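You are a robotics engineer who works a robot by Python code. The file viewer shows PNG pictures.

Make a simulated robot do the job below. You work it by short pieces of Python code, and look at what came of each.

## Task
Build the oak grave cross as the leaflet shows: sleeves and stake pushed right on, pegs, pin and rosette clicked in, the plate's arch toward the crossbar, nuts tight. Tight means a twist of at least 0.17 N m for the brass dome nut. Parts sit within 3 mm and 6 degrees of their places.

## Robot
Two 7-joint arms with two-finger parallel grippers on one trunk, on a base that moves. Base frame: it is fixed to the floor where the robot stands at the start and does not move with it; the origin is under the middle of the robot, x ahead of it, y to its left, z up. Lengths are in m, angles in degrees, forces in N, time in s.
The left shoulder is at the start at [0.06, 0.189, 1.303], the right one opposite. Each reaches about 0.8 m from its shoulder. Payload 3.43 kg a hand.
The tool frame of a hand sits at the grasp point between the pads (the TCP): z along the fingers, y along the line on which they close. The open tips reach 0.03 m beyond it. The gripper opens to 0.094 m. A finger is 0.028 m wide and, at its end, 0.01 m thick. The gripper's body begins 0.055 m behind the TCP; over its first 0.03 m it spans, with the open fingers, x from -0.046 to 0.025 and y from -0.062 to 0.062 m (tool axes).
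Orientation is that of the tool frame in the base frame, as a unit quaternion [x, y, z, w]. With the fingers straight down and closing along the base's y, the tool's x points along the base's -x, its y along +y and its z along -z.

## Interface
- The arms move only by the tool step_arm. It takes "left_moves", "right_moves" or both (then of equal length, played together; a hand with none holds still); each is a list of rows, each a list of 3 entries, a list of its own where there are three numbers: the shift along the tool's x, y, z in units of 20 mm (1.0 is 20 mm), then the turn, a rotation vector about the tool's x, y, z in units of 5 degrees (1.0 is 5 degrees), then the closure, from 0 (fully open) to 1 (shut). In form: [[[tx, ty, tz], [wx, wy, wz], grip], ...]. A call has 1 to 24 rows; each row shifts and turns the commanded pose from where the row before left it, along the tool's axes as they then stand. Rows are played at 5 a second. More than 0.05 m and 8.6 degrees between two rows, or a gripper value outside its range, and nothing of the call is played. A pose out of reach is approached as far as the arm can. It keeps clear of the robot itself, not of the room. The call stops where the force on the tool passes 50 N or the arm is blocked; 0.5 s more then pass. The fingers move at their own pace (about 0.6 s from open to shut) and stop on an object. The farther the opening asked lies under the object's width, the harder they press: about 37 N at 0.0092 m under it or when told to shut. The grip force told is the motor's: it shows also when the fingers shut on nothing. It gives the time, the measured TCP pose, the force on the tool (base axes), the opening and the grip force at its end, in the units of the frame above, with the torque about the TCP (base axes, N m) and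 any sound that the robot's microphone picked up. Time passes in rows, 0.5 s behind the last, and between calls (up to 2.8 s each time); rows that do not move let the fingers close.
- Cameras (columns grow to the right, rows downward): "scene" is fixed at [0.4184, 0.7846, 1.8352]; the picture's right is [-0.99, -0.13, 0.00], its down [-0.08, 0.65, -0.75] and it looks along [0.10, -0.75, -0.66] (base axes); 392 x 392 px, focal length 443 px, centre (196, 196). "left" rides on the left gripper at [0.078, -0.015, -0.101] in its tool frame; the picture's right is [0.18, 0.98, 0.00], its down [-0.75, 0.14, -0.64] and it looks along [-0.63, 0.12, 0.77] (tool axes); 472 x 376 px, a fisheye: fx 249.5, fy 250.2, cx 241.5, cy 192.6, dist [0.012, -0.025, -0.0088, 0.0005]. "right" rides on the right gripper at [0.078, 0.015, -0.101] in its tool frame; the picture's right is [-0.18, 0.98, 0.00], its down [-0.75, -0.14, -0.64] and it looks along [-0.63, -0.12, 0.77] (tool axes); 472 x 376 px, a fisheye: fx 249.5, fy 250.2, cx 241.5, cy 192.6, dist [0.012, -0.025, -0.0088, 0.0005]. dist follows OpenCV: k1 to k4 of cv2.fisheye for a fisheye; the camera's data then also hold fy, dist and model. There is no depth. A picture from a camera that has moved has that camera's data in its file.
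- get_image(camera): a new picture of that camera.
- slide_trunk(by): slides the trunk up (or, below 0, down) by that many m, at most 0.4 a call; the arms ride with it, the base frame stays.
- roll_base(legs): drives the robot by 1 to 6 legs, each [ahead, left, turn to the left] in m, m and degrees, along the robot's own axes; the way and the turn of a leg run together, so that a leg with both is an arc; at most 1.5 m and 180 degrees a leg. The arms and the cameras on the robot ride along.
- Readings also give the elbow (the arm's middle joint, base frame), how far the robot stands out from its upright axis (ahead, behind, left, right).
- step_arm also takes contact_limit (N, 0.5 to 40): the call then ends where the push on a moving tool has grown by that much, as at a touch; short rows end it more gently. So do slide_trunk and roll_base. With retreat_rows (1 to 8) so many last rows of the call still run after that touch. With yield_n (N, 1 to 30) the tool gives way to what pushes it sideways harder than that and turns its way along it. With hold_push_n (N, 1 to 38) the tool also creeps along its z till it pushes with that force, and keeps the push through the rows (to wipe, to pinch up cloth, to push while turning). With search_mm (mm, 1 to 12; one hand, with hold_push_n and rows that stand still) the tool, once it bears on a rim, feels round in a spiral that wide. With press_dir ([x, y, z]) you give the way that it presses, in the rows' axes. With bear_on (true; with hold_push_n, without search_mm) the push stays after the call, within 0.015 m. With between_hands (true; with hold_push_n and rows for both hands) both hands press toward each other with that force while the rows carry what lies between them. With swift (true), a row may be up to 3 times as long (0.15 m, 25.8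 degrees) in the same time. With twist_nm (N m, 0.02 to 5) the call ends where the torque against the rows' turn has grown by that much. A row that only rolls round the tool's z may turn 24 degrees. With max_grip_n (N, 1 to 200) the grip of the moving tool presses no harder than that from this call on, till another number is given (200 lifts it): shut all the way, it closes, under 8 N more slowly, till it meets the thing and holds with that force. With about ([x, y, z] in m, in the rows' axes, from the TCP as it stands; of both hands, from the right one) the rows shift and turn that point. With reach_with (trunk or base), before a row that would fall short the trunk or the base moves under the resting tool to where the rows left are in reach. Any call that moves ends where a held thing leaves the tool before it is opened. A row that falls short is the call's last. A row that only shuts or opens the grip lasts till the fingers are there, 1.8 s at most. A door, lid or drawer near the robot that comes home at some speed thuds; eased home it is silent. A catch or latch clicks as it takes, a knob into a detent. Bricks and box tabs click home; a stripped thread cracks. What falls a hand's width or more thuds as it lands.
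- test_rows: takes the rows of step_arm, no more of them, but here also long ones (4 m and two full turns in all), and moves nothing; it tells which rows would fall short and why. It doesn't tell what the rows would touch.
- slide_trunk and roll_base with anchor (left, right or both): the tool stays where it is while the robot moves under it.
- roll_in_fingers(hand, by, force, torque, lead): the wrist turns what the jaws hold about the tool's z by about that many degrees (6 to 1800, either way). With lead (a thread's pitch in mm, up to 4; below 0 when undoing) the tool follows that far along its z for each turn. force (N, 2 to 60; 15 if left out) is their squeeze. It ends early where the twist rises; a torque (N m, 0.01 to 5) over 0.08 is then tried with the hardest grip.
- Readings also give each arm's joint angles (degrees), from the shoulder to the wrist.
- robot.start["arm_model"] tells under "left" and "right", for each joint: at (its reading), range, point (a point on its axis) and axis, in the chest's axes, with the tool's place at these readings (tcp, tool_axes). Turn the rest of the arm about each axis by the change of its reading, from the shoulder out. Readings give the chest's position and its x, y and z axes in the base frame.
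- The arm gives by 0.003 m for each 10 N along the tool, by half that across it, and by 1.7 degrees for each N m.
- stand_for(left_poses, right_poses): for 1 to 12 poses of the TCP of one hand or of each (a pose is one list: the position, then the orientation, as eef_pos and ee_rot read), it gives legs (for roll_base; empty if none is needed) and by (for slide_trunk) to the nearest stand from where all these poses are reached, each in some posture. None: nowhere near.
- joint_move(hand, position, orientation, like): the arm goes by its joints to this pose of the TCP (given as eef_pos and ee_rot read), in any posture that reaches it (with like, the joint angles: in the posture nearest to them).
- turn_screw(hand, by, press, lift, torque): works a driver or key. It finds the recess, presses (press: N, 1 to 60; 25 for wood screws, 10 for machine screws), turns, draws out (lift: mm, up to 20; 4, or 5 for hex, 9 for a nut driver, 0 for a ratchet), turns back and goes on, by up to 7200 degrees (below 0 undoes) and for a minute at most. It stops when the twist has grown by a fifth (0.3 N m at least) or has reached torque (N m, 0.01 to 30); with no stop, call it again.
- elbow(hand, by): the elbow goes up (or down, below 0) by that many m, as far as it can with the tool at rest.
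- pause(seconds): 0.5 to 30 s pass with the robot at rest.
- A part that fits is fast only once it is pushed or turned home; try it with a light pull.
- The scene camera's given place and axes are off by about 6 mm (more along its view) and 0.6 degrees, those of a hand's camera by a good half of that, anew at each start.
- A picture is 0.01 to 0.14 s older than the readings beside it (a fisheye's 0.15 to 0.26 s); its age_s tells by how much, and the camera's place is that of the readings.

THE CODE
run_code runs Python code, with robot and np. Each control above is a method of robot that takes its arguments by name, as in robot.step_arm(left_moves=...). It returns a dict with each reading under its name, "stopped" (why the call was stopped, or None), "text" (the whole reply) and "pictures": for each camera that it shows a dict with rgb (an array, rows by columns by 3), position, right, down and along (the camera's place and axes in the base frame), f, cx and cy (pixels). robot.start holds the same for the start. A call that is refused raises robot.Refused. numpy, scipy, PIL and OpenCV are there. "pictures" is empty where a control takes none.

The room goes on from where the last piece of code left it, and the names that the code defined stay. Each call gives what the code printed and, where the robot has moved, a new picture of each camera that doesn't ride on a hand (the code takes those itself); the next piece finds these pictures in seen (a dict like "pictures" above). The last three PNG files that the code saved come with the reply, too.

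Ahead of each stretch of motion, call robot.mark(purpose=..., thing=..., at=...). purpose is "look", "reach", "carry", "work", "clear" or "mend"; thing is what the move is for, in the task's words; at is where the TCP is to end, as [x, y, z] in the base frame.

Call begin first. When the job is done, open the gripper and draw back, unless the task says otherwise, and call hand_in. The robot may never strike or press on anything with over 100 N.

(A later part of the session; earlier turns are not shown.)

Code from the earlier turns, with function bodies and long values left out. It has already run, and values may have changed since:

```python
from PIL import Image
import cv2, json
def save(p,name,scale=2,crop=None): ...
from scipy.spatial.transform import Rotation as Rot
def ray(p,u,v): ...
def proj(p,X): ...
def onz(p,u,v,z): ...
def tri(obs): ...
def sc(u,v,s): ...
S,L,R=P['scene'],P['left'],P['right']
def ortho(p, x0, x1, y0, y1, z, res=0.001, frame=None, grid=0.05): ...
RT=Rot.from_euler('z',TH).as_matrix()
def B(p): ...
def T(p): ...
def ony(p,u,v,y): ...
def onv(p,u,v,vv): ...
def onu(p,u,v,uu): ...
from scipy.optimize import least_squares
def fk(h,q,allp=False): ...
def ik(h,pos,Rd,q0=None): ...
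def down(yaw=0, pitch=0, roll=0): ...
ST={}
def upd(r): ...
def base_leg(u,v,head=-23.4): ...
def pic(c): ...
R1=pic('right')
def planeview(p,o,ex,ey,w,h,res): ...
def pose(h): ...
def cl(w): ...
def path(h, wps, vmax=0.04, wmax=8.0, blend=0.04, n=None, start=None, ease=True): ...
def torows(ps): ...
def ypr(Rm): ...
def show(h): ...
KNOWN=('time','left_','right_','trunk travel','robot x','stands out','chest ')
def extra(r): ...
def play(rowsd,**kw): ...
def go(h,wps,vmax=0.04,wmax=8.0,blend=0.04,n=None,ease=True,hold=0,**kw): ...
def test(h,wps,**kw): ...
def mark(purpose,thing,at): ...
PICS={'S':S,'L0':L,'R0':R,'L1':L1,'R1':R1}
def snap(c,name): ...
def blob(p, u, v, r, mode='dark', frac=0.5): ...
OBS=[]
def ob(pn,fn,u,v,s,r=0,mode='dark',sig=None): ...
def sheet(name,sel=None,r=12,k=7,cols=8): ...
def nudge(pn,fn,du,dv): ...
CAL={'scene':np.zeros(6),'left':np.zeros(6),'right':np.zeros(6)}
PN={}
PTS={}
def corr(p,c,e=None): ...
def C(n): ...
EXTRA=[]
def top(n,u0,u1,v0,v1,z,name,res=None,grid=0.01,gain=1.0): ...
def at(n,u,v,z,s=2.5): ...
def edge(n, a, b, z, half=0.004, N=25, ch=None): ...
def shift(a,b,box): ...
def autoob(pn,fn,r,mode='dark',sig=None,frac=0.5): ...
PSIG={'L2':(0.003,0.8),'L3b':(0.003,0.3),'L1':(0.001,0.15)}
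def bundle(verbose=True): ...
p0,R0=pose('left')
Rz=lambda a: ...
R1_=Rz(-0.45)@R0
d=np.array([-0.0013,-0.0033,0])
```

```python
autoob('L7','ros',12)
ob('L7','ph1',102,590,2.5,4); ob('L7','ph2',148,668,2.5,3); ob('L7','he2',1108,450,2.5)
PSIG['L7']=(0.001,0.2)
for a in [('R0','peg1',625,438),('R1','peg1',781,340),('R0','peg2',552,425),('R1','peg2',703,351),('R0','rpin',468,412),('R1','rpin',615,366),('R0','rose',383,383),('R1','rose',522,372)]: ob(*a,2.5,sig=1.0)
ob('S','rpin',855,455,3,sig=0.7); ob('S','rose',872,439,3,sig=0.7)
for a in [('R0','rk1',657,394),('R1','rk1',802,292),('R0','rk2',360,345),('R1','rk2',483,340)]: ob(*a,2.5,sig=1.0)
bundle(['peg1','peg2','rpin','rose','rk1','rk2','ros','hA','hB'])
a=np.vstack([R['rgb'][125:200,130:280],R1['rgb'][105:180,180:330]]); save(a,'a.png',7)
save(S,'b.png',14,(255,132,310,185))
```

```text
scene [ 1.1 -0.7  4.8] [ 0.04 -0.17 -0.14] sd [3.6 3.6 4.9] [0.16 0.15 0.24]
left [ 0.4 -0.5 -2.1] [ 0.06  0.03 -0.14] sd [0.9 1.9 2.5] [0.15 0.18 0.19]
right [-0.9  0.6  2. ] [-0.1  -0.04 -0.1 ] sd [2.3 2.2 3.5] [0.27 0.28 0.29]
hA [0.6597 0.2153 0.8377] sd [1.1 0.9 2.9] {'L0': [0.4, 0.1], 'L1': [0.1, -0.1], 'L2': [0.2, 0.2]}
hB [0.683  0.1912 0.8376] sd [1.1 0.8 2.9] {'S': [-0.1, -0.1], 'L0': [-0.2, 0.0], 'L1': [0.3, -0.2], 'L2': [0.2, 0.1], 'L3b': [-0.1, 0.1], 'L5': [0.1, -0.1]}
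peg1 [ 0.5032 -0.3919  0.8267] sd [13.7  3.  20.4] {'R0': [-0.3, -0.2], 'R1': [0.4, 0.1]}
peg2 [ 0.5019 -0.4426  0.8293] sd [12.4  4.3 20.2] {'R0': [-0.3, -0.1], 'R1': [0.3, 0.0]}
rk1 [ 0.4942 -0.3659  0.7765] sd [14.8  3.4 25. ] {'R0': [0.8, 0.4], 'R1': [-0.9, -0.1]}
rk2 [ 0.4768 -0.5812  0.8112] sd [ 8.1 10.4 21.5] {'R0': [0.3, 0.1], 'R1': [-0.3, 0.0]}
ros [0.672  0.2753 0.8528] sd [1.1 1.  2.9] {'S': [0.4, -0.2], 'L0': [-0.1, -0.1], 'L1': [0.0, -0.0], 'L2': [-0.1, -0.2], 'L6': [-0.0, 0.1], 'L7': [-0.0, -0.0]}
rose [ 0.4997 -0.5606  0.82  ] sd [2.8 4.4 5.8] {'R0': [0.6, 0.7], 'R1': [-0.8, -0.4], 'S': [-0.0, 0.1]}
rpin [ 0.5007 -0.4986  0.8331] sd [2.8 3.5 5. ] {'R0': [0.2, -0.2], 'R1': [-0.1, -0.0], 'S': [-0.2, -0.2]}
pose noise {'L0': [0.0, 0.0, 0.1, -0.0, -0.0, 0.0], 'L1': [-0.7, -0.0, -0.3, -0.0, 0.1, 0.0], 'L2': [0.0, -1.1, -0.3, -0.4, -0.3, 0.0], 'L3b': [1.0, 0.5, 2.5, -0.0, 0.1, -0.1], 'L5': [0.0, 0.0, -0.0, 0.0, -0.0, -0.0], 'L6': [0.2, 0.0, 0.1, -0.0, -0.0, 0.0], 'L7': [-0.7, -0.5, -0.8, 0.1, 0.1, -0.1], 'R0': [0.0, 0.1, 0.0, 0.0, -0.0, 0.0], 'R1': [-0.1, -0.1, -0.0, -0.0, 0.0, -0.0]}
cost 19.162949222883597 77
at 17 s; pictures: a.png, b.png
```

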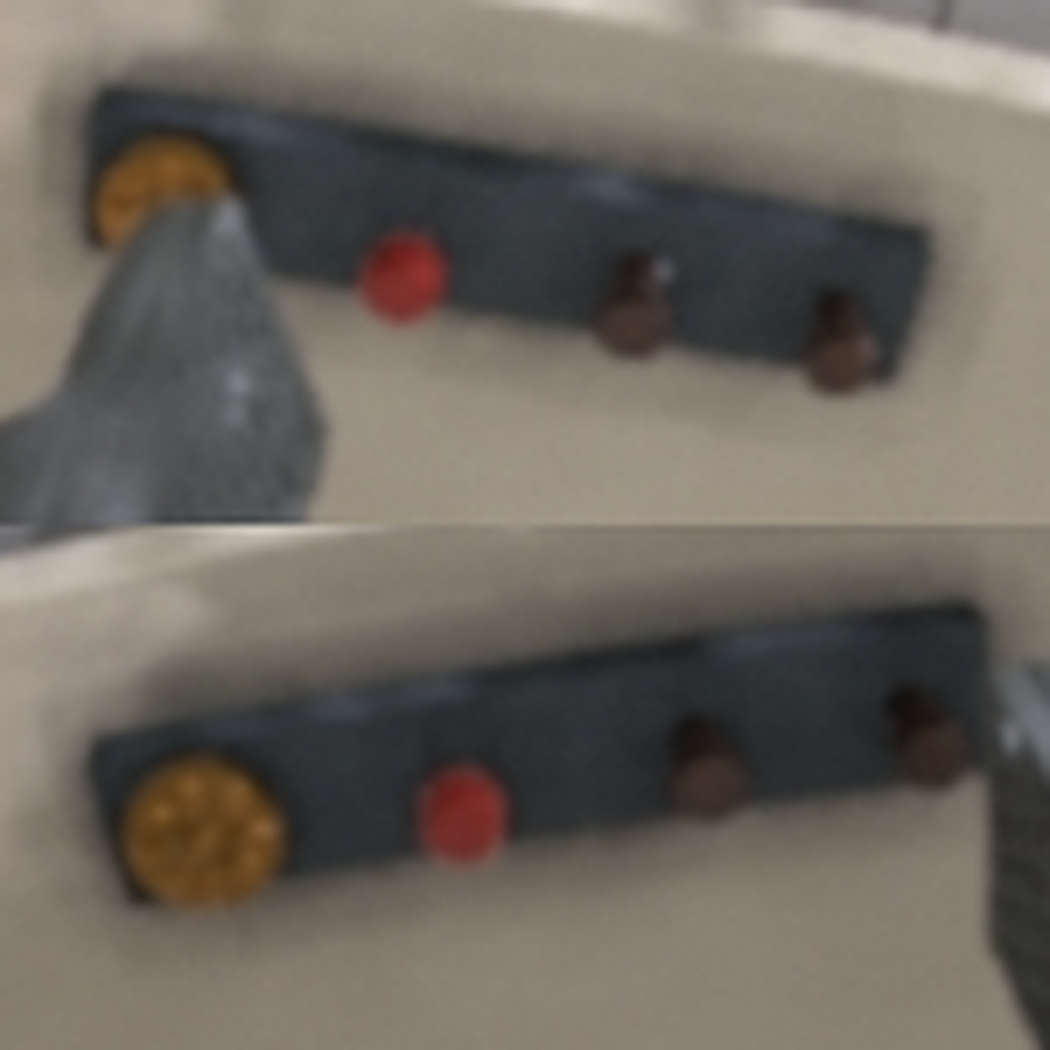

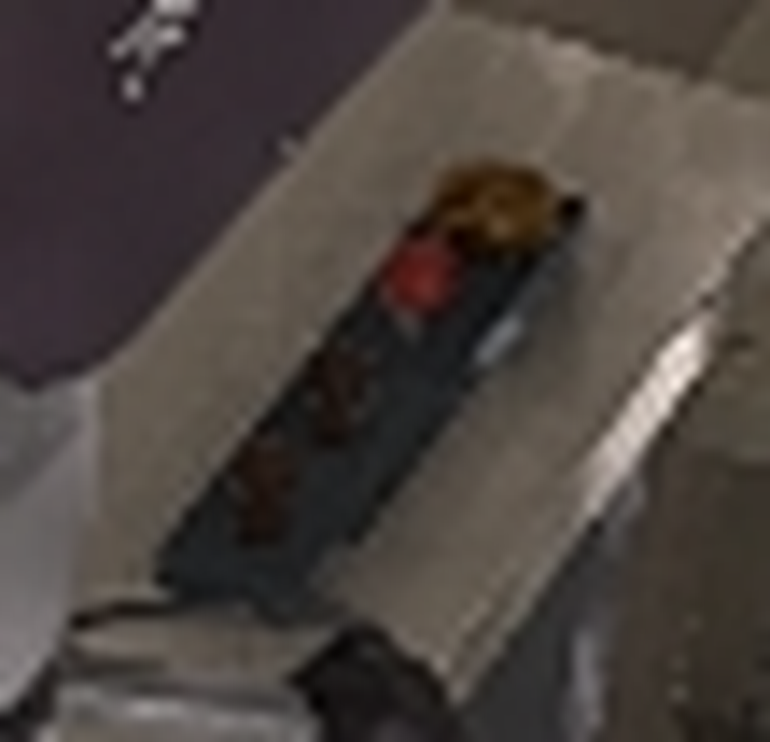

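```python
def go2(L_,R_,vmax=0.04,wmax=8.0,blend=0.04,hold=0,**kw):
    n=max(len(path('left',L_,vmax,wmax,blend)),len(path('right',R_,vmax,wmax,blend)))-1
    d={}
    for h,w in (('left',L_),('right',R_)):
        rows=torows(path(h,w,vmax,wmax,blend,n)); rows+=[[[0,0,0],[0,0,0],rows[-1][2]] for _ in range(hold)]; d[h]=rows
    return play(d,**kw)
def grip(h,w,**kw): return play({h:[[[0,0,0],[0,0,0],1.0 if w is None else cl(w)]]},**kw)
p0,R0=pose('left')
mark('clear','crossbar',p0+[0,0,0.06])
grip('left',0.060)
p0,R0=pose('left')
Lw=[(p0+[0,0,0.07],R0,cl(0.062)),(np.array([0.765,0.29,0.965]),down(78),cl(0.07)),(np.array([0.795,0.365,0.97]),down(156),cl(0.078))]
Rw=[(np.array([0.50,-0.392,0.91]),down(0),cl(0.04))]
test('left',Lw); test('right',Rw)
mark('reach','peg',Rw[-1][0])
r=go2(Lw,Rw,wmax=8.3,hold=2)
save(snap('left','L8'),'l.png',2.5); save(snap('right','R2'),'r.png',2.5)
```

```text
>> None | left joints allow a turn about the tool's z of: [170.0, -160.0]
left T [0.7244 0.2021 0.8599] yaw,z -0.61 [-0.0008  0.0039 -1.    ] F [ 0.5 -0.3 -0.2] M [-0.02 -0.02  0.03] w 0.0595 gf 0.0 q [-6.0, 72.5, 17.7, 75.1, -0.5, 14.6, 5.9]
every row is in reach
every row is in reach
>> None | left joints allow a turn about the tool's z of: [240.0, -90.0] / right joints allow a turn about the tool's z of: [230.0, -110.0]
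>> None | left joints allow a turn about the tool's z of: [310.0, -30.0] / right joints allow a turn about the tool's z of: [360.0, -280.0]
left T [0.7957 0.3636 0.966 ] yaw,z 155.75 [ 0.004 -0.002 -1.   ] F [ 0.9 -1.3 -0.5] M [0.01 0.   0.02] w 0.0779 gf 0.1 q [14.1, 66.4, 10.6, 67.3, 0.3, 35.5, 141.6]
right T [ 0.4982 -0.3911  0.91  ] yaw,z -0.25 [-0.0043  0.0012 -1.    ] F [-0.2  0.6 -0.4] M [ 0.    0.   -0.01] w 0.0403 gf 0.0 q [54.5, 46.3, 42.0, 90.0, -6.3, 1.8, -48.0]
at 25 s; pictures: scene, l.png, r.png
```

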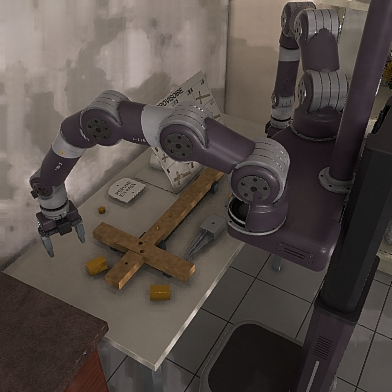

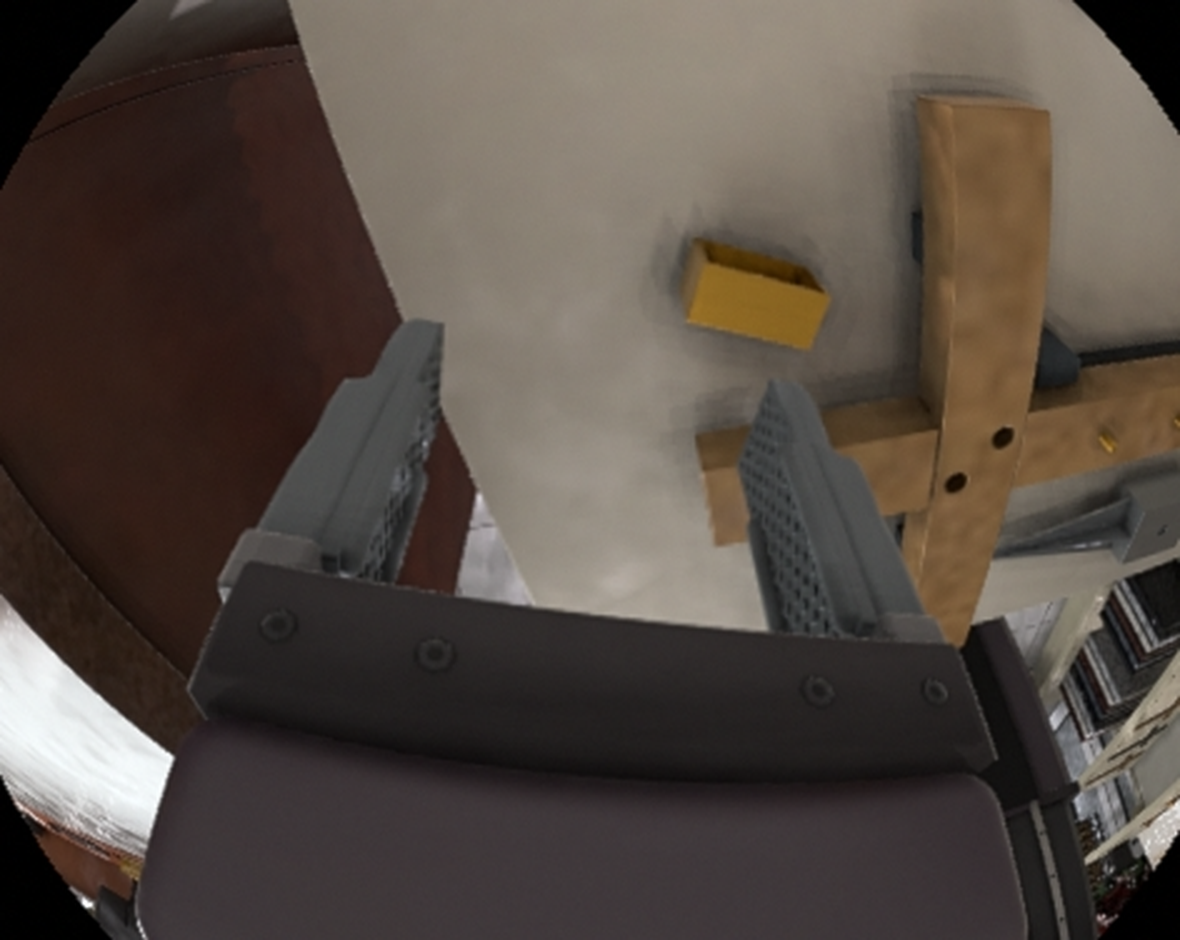

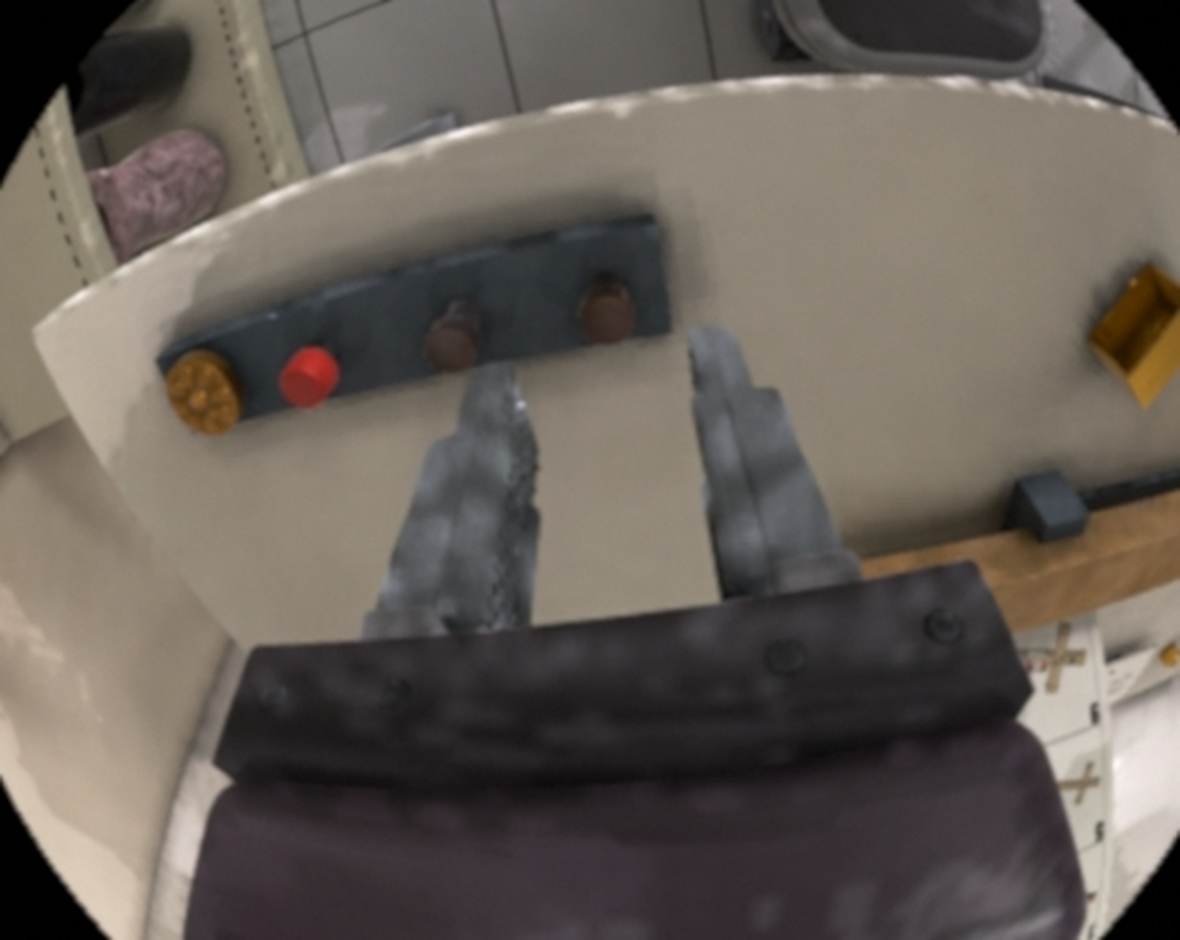

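```python
def zoom(n,x0,y0,x1,y1,name,k=None,gain=1.0,step=10):
    p=PICS[n]; k=k or int(min(1400/(x1-x0),1100/(y1-y0)))
    M=np.array([[k,0,-x0*k],[0,k,-y0*k]],float)
    im=cv2.warpAffine(p['rgb'],M,((x1-x0)*k,(y1-y0)*k),flags=cv2.INTER_CUBIC); im=np.clip(im*gain,0,255).astype(np.uint8)
    for x in range(-(-x0//step)*step,x1,step):
        cv2.line(im,((x-x0)*k,0),((x-x0)*k,6),(0,255,0),1); cv2.putText(im,str(x),((x-x0)*k-10,18),0,0.38,(0,255,0),1)
    for y in range(-(-y0//step)*step,y1,step):
        cv2.line(im,(0,(y-y0)*k),(6,(y-y0)*k),(0,255,0),1); cv2.putText(im,str(y),(8,(y-y0)*k+4),0,0.38,(0,255,0),1)
    if name: Image.fromarray(im).save(name)
    return im
zoom('R2',55,75,285,185,'a.png',k=6,gain=1.5)
zoom('R2',160,95,280,160,'b.png',k=11,gain=2.0)
zoom('L8',260,20,472,240,'c.png',k=5,gain=1.2)
```

```text
at 25 s; pictures: a.png, b.png, c.png
```

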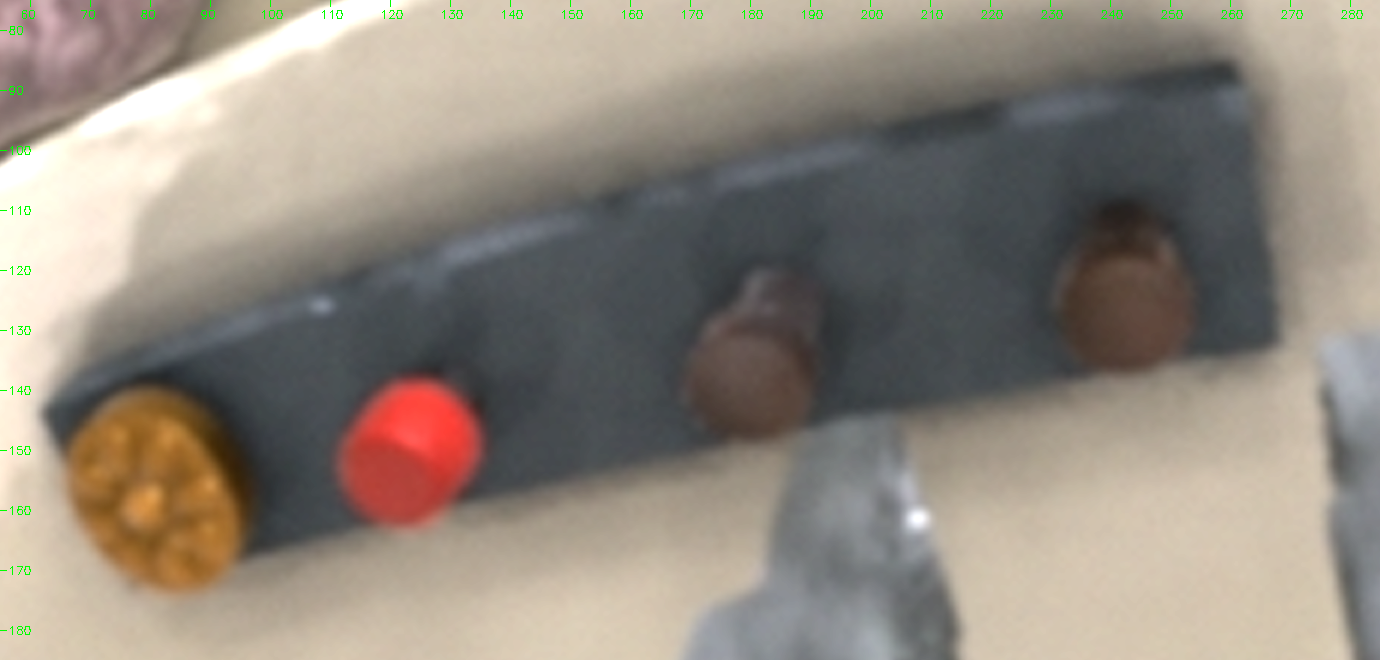

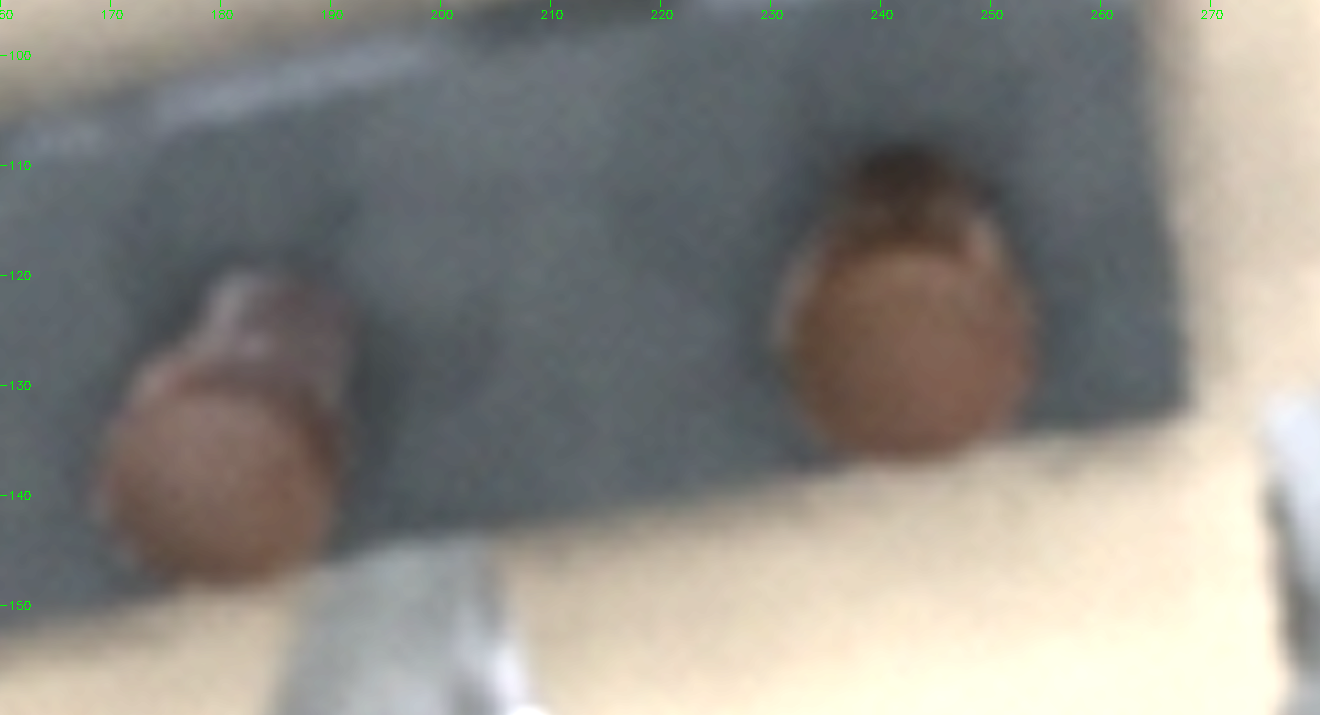

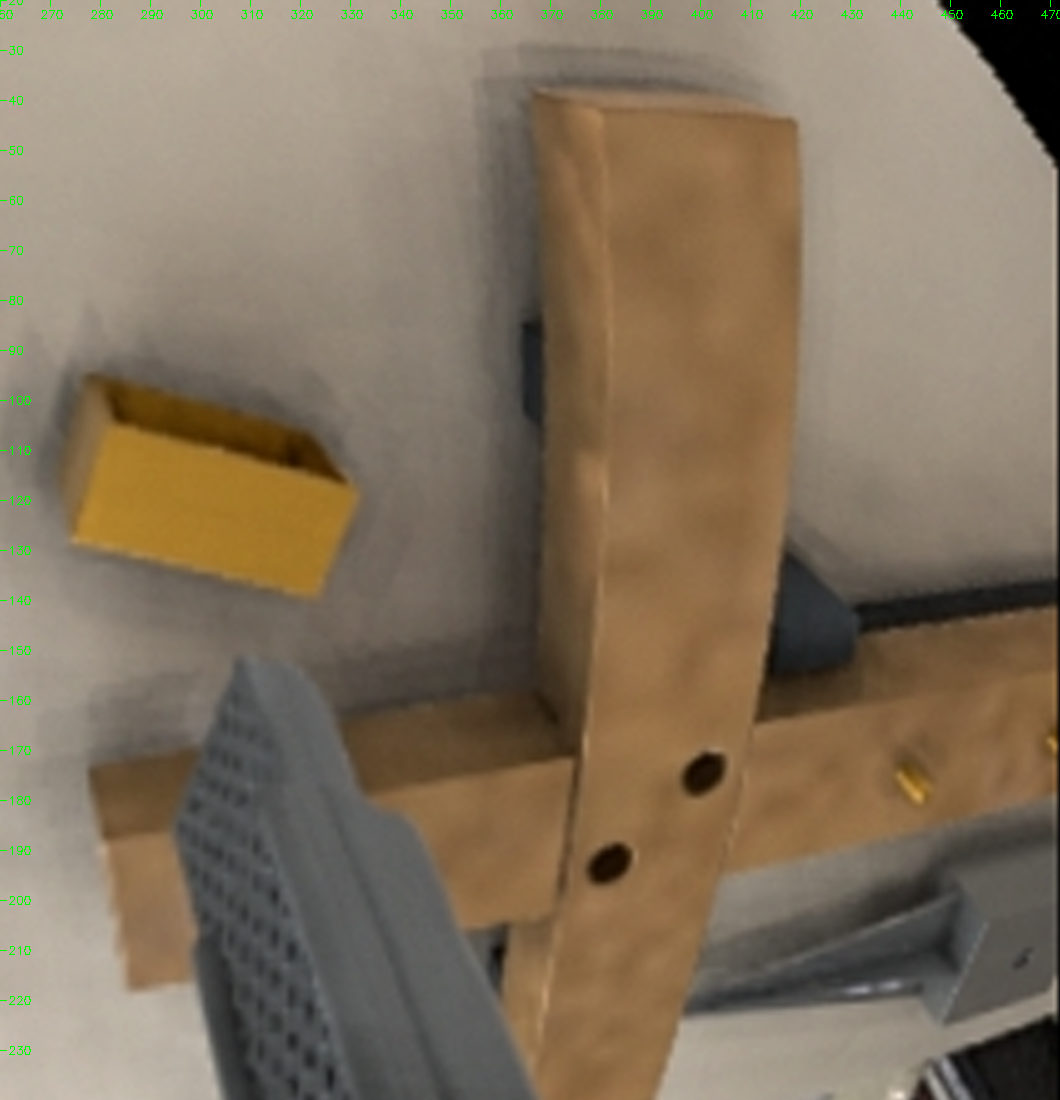

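```python
def zs(lst,name,k=10,r=22,gain=1.5,cols=3):
    tiles=[]
    for n,u,v in lst:
        u=int(round(u)); v=int(round(v)); t=zoom(n,u-r,v-r,u+r,v+r,None,k=k,gain=gain,step=5); cv2.putText(t,n,(40,2*r*k-8),0,0.6,(0,255,255),1); tiles.append(t)
    while len(tiles)%cols: tiles.append(np.zeros_like(tiles[0]))
    Image.fromarray(np.vstack([np.hstack(tiles[i:i+cols]) for i in range(0,len(tiles),cols)])).save(name)
zs([('R1',160,168),('R1',328,138),('R0',328,138),('R2',198,160),('R2',285,143),('R0',160,168)],'a.png')
zs([('L1',155,140),('L1',320,168),('L8',168,140),('L8',310,165),('L6',188,145),('L6',297,162)],'b.png')
```

```text
at 25 s; pictures: a.png, b.png
```

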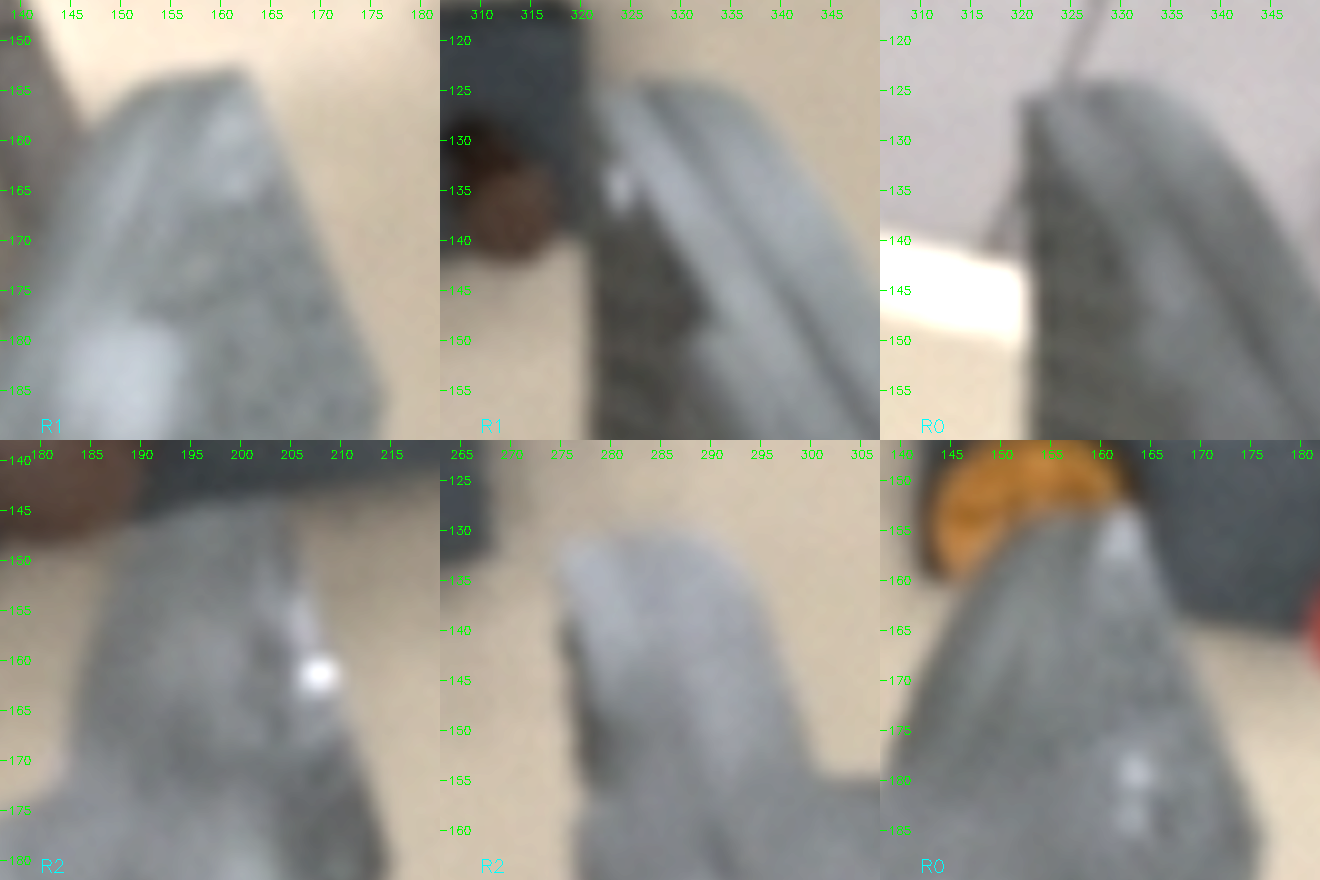

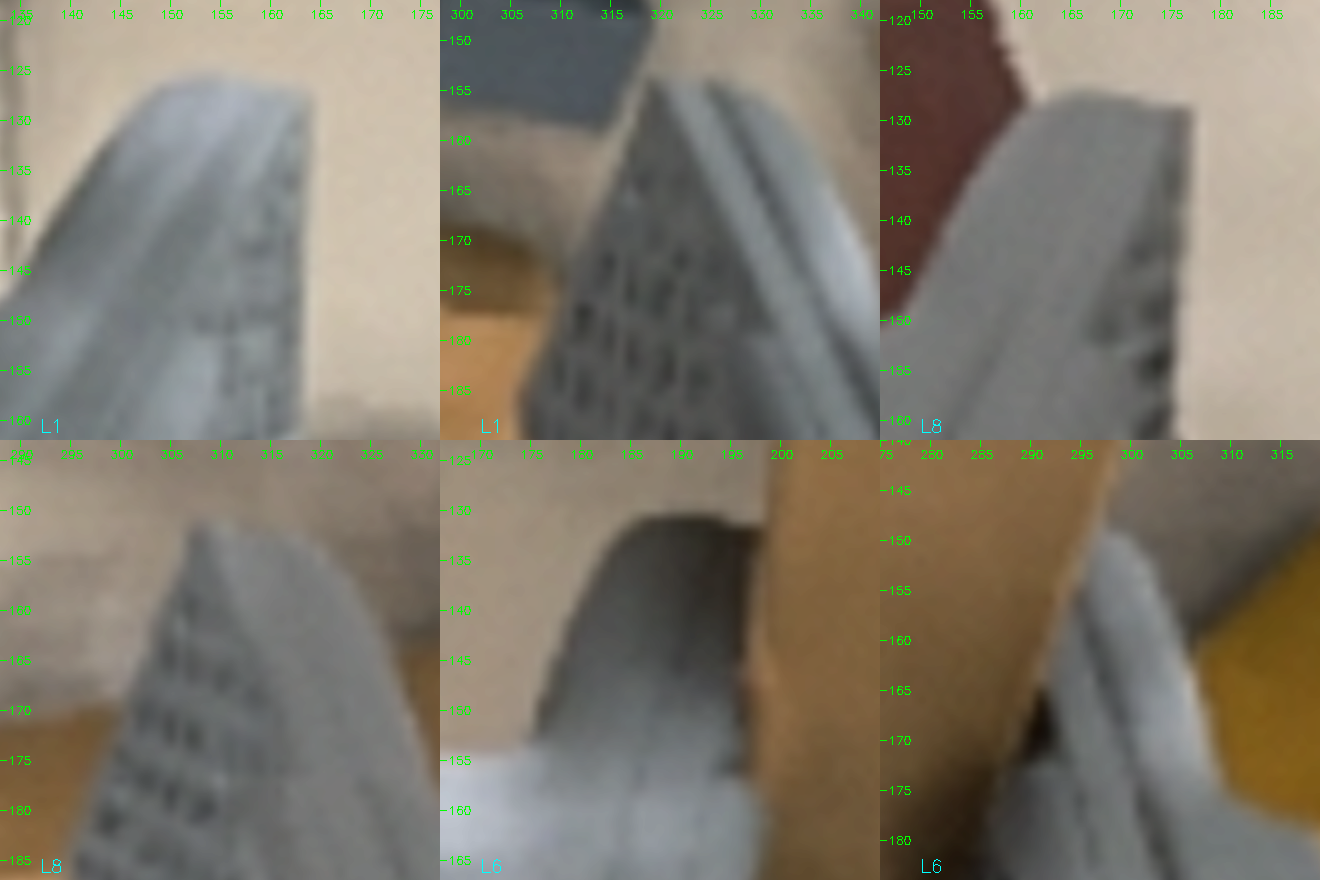

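```python
def mount(c):
    n={'left':'L8','right':'R2'}[c]; p=PICS[n]; tp,tR=p['tcp']
    q=dict(p); q['position']=tR.T@(T(p['position'])-tp)
    for k in('right','down','along'): q[k]=tR.T@T(p[k])
    return q
MNT={c:mount(c) for c in('left','right')}
for c in MNT:
    s=-1 if c=='left' else 1
    print(c,MNT[c]['position'],MNT[c]['right'],MNT[c]['down'],MNT[c]['along'])
FO={'right':[(1,-.0938,162.7,152.7),(1,.0938,319.7,125.7),(-1,-.0938,176.5,186),(1,-.0403,204,144),(1,.0403,274.8,131),(-1,-.0403,215,180)],
    'left':[(1,-.0939,164.5,127.7),(1,.0939,318.7,153.7),(-1,.0939,305.5,186.5),(1,-.0779,177.2,128.5),(1,.0779,307.2,151),(-1,.0779,294.7,185)]}
for c in FO:
    q=corr(MNT[c],CAL[c])
    for sx,w,u,v in FO[c]: print(c,sx,w/2,onz(q,u,v,0.03))
```

```text
left [ 0.0768 -0.0156 -0.1004] [0.1844 0.9829 0.0012] [-0.7525  0.142  -0.6432] [-0.6324  0.1177  0.7657]
right [ 0.0774  0.0138 -0.1026] [-0.1829  0.9831 -0.0008] [-0.7546 -0.1409 -0.6408] [-0.6302 -0.1167  0.7677]
right 1 -0.0469 [ 0.0087 -0.0504  0.03  ]
right 1 0.0469 [0.0096 0.0469 0.03  ]
right -1 -0.0469 [-0.0185 -0.0505  0.03  ]
right 1 -0.02015 [ 0.0091 -0.0229  0.03  ]
right 1 0.02015 [0.0099 0.0199 0.03  ]
right -1 -0.02015 [-0.0185 -0.0229  0.03  ]
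left 1 -0.04695 [ 0.0106 -0.0493  0.03  ]
left 1 0.04695 [0.0106 0.0466 0.03  ]
left -1 0.04695 [-0.0162  0.047   0.03  ]
left 1 -0.03895 [ 0.0111 -0.0415  0.03  ]
left 1 0.03895 [0.0108 0.0386 0.03  ]
left -1 0.03895 [-0.0165  0.0391  0.03  ]
at 25 s; pictures: none, as the robot has not moved
```

```python
def mnt(n):
    p=PICS[n]; tp,tR=p['tcp']
    Rc=tR.T@RT.T@np.array([p['right'],p['down'],p['along']]).T
    return tR.T@(T(p['position'])-tp),Rot.from_matrix(Rc)
R0c=mnt('L8')[1]
for n in PICS:
    if 'tcp' in PICS[n] and n[0]=='L':
        a,b=mnt(n); print(n,np.round(a*1000,1),np.round(np.degrees((b*R0c.inv()).as_rotvec()),2))
r=robot.get_image(camera='left'); print({k:v for k,v in r.items() if k!='pictures'}); print(r['pictures']['left']['position'],PICS['L8']['position'])
```

```text
L2 [  79.   -15.3 -100. ] [-0.14  0.21 -0.02]
L3 [ 77.3 -14.9 -99.9] [-0.04  0.22 -0.01]
L3b [ 77.3 -14.9 -99.9] [-0.04  0.22 -0.01]
L4 [  78.1  -16.  -100.2] [-0.11  0.11  0.11]
L5 [  78.1  -16.1 -100. ] [-0.07  0.05 -0.  ]
L6 [  78.5  -13.1 -100.3] [0.03 0.17 0.01]
L7 [  76.8  -14.2 -101.6] [-0.09  0.02 -0.02]
L8 [  76.8  -15.6 -100.4] [0. 0. 0.]
{'stopped': None, 'text': 'taken', 'taken': ''}
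[ 0.9377 -0.0282  1.0667] [ 0.9377 -0.0282  1.0667]
at 25 s; pictures: none, as the robot has not moved
```

```python
for c,s in (('left',1),('right',-1)):
    al=np.array([-0.6305,0.1178*s,0.7672]); al/=np.linalg.norm(al); ri=np.array([0.1837*s,0.983,0]); ri-=al*(ri@al); ri/=np.linalg.norm(ri)
    MNT[c].update(position=np.array([0.078,-0.015*s,-0.101]),right=ri,down=np.cross(al,ri),along=al)
def tcp_of(p,c):
    Rc=Rot.from_matrix(RT.T@np.array([p['right'],p['down'],p['along']]).T).as_matrix()
    m=MNT[c]; Rm=np.array([m['right'],m['down'],m['along']]).T
    Rt=Rc@Rm.T; return T(p['position'])-Rt@m['position'],Rt
def rawpose(h): return T(ST[h+'_eef_pos']), RT.T@Rot.from_quat(ST[h+'_ee_rot']).as_matrix()
def pose(h): return tcp_of(robot.get_image(camera=h)['pictures'][h],h)
def fingers(cal,pn,pts):
    out=[]
    for c in FO:
        key=(c,cal[c].tobytes())
        if key not in FC:
            q=corr(MNT[c],cal[c]); a=np.array(FO[c])
            X=np.stack([a[:,0]*0.0137,a[:,1]/2+np.sign(a[:,1])*0.0008,np.full(len(a),0.03)],1)
            FC[key]=((proj(q,X)-a[:,2:])/0.7).ravel()
        out.append(FC[key])
    return np.concatenate(out)
FC={}; EXTRA[:]=[fingers]
for a in [('R2','peg1',243.0,127.5),('R2','peg2',179.7,139.3),('R2','rpin',120.3,154.8),('R2','rose',79,158.5),('R2','rk3',268.3,132.3),('R2','rk2',62,143.5),
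          ('R1','peg1',180+930/7,105+(752-525)/7),('R1','peg2',180+710/7,105+(787-525)/7),('R1','rpin',180+463/7,105+(827-525)/7),('R1','rose',180+205/7,105+(838-525)/7),
          ('R0','peg1',130+840/7,125+362/7),('R0','peg2',130+632/7,125+325/7),('R0','rpin',130+402/7,125+290/7),('R0','rk3',130+892/7,125+382/7)]:
    du=0 if a[0]=='R2' else -0.5
    ob(a[0],a[1],a[2]+du,a[3]+du,1,sig=0.5)
OBS[:]=[o for o in OBS if o[1] not in('rk1','rk2') and not(o[0]=='R0' and o[1]=='rose')]
ob('S','peg1',255+262/14-.5,132+462/14-.5,1,sig=.7); ob('S','peg2',255+335/14-.5,132+372/14-.5,1,sig=.7); ob('S','rpin',255+420/14-.5,132+258/14-.5,1,sig=.5); ob('S','rose',255+495/14-.5,132+195/14-.5,1,sig=.7)
ob('L8','cA',381.6,192.4,1,7); ob('L8','cB',400.5,174.7,1,7); ob('L7','cA',738,162,2.5,sig=.5); ob('L7','cB',577,260,2.5,sig=.5)
ob('L8','stk',464.3,211.5,1,sig=.5); ob('L8','sl1',331.7,118,1); ob('L8','sl2',323.5,139.7,1); ob('L8','sl3',282.5,104.3,1); ob('L8','sl4',274,128.3,1); ob('L8','he2',280.5,187.5,1); ob('L8','he1',285.5,218,1)
ob('L8','fe1',380.3,41.5,1); ob('L8','fe2',419.3,43.7,1)
bundle(['peg1','peg2','rpin','rose','rk3','ros','hA','hB','cA','cB','stk','sl1','sl2','sl3','sl4','he1','he2'])
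print(fingers(CAL,None,None)*0.7)
```

```text
scene [0.2 0.  0.6] [ 0.02 -0.1  -0.12] sd [3.4 3.5 3.2] [0.14 0.13 0.15]
left [ 1.2 -1.9 -1.8] [ 0.05  0.02 -0.1 ] sd [0.4 0.4 0.5] [0.13 0.1  0.12]
right [-1.4 -2.7  1.3] [-0.39  0.02  0.15] sd [0.6 0.6 0.7] [0.2  0.2  0.19]
cA [0.6585 0.2153 0.8511] sd [0.5 0.5 0.9] {'L8': [-0.0, 0.0], 'L7': [-0.0, 0.0]}
cB [0.6823 0.191  0.8512] sd [0.5 0.5 0.8] {'L8': [-0.0, 0.0], 'L7': [-0.0, 0.0]}
hA [0.6589 0.2158 0.8361] sd [0.6 0.5 0.9] {'L0': [0.4, 0.1], 'L1': [0.1, -0.1], 'L2': [0.2, 0.2]}
hB [0.6823 0.1916 0.8359] sd [0.6 0.4 0.7] {'S': [-0.1, -0.1], 'L0': [-0.2, 0.0], 'L1': [0.3, -0.2], 'L2': [0.2, 0.1], 'L3b': [-0.1, 0.0], 'L5': [0.1, -0.1]}
he1 [0.6474 0.343  0.8513] sd [0.7 0.9 1.1] {'L6': [-0.1, 0.1], 'L1': [0.4, -0.2], 'L8': [0.1, -0.1]}
he2 [0.6967 0.343  0.8513] sd [0.6 0.7 0.9] {'L6': [0.1, 0.0], 'L1': [-0.3, 0.5], 'L7': [-0.2, -0.2], 'L8': [-0.1, 0.2]}
peg1 [ 0.5014 -0.3923  0.8328] sd [1.3 0.9 2.8] {'R2': [-0.2, -0.1], 'R1': [0.3, 0.2], 'R0': [0.0, 0.1], 'S': [-0.4, 0.6]}
peg2 [ 0.5    -0.4433  0.8351] sd [0.9 1.2 2.2] {'R2': [0.1, 0.1], 'R1': [-0.2, -0.3], 'R0': [0.0, 0.2], 'S': [0.1, -0.3]}
rk3 [ 0.521  -0.3728  0.8094] sd [2.7 1.1 5.4] {'R2': [-0.0, 0.0], 'R0': [0.1, -0.0]}
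ros [0.6713 0.2759 0.8513] sd [0.5 0.4 0.8] {'S': [0.4, -0.2], 'L0': [0.0, -0.1], 'L1': [0.0, -0.0], 'L2': [-0.1, -0.2], 'L6': [-0.1, 0.1], 'L7': [0.0, 0.0]}
rose [ 0.4965 -0.5567  0.8268] sd [0.9 1.7 2. ] {'R2': [0.1, 0.1], 'R1': [-0.0, -0.2], 'S': [0.5, -0.3]}
rpin [ 0.4985 -0.498   0.8398] sd [0.8 1.3 1.8] {'R2': [0.1, -0.4], 'R1': [-0.2, 0.2], 'R0': [-0.0, 0.4], 'S': [0.1, -0.2]}
sl1 [0.7627 0.2766 0.8353] sd [0.8 0.4 1.2] {'L5': [-0.1, 0.1], 'L2': [-0.4, 0.1], 'L3b': [0.1, -0.2], 'L8': [0.0, -0.6]}
sl2 [0.7383 0.2871 0.8342] sd [1.  0.4 1.3] {'L5': [-0.4, -0.2], 'L2': [0.2, -0.2], 'L3b': [-0.1, 0.4], 'L8': [-0.1, -0.7]}
sl3 [0.781  0.3249 0.8243] sd [ 7.   1.1 16.3] {'L5': [0.2, 0.3], 'L8': [-0.4, 0.6]}
sl4 [0.7573 0.3371 0.8262] sd [3.7 1.5 6.6] {'L5': [-0.0, -0.3], 'L8': [0.6, -0.0]}
stk [ 0.5434 -0.0089  0.8351] sd [0.8 0.9 1.1] {'S': [-0.1, 0.2], 'L0': [-0.1, -0.0], 'L2': [0.0, -0.0], 'L8': [0.1, 0.1]}
pose noise {'L0': [-0.0, 0.1, 0.1, 0.0, -0.0, 0.1], 'L1': [-0.7, -0.4, -0.1, -0.0, 0.1, 0.0], 'L2': [-0.7, -1.6, 0.1, -0.3, -0.3, 0.1], 'L3b': [0.4, 0.1, 2.3, -0.0, 0.1, -0.1], 'L5': [-0.2, 0.2, 0.1, -0.0, -0.0, -0.1], 'L6': [0.3, -0.1, 0.1, -0.0, -0.0, 0.0], 'L7': [-0.6, -0.6, -1.0, 0.0, 0.1, -0.1], 'L8': [0.1, -0.0, -0.0, -0.0, -0.0, 0.0], 'R0': [0.2, 0.1, 0.1, 0.0, -0.1, 0.0], 'R1': [-0.0, -0.1, 0.0, -0.0, 0.0, -0.0], 'R2': [-0.1, 0.0, -0.2, 0.0, 0.0, -0.0]}
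cost 28.753298389434867 124
[-0.2027 -0.6682  0.2625 -0.0689  0.4754  0.1612 -0.3546 -0.3048 -0.1556
  0.7052  0.0336  0.0191  0.2615 -0.2458  0.4005 -0.4411 -0.4471  0.3434
  0.6128  0.5963  0.3119 -0.1644 -0.4643  0.0828]
at 25 s; pictures: none, as the robot has not moved
```

```python
def show(h):
    p,Rm=pose(h)
    print(h,'T',np.round(p,4),'raw',np.round(rawpose(h)[0],4),'yaw,z',*ypr(Rm),'F',np.round(T(ST[h+'_wrist_force']),1),'M',np.round(T(ST[h+'_ft_torque']),2),'w',ST[h+'_grip_width'],'gf',ST[h+'_grip_force'],'q',ST[h+'_joint angles'])
def extra(r):
    t=[l for l in r['text'].split('\n') if not l.startswith(KNOWN) and 'joints allow a turn' not in l]
    if t or r.get('stopped'): print('>>',r.get('stopped'),'|',' / '.join(t))
g=at('R2',243,127.5,0.835,1); print(g)
g=g+[0,0,0.025]
mark('reach','peg',g)
r=go('right',[(g,down(0),cl(0.032))],vmax=0.02,hold=2)
save(snap('right','R3'),'r.png',2.5)
zoom('R3',180,100,300,200,'a.png',gain=1.8)
```

```text
[ 0.5005 -0.392   0.835 ]
right T [ 0.499  -0.3926  0.8591] raw [ 0.4985 -0.3905  0.8592] yaw,z 0.29 [ 0.0024 -0.0009 -1.    ] F [0.5 0.1 0.2] M [ 0.01 -0.01  0.  ] w 0.0322 gf 0.1 q [54.5, 56.9, 41.3, 82.4, -8.7, -0.9, -46.1]
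at 27 s; pictures: scene, r.png, a.png
```

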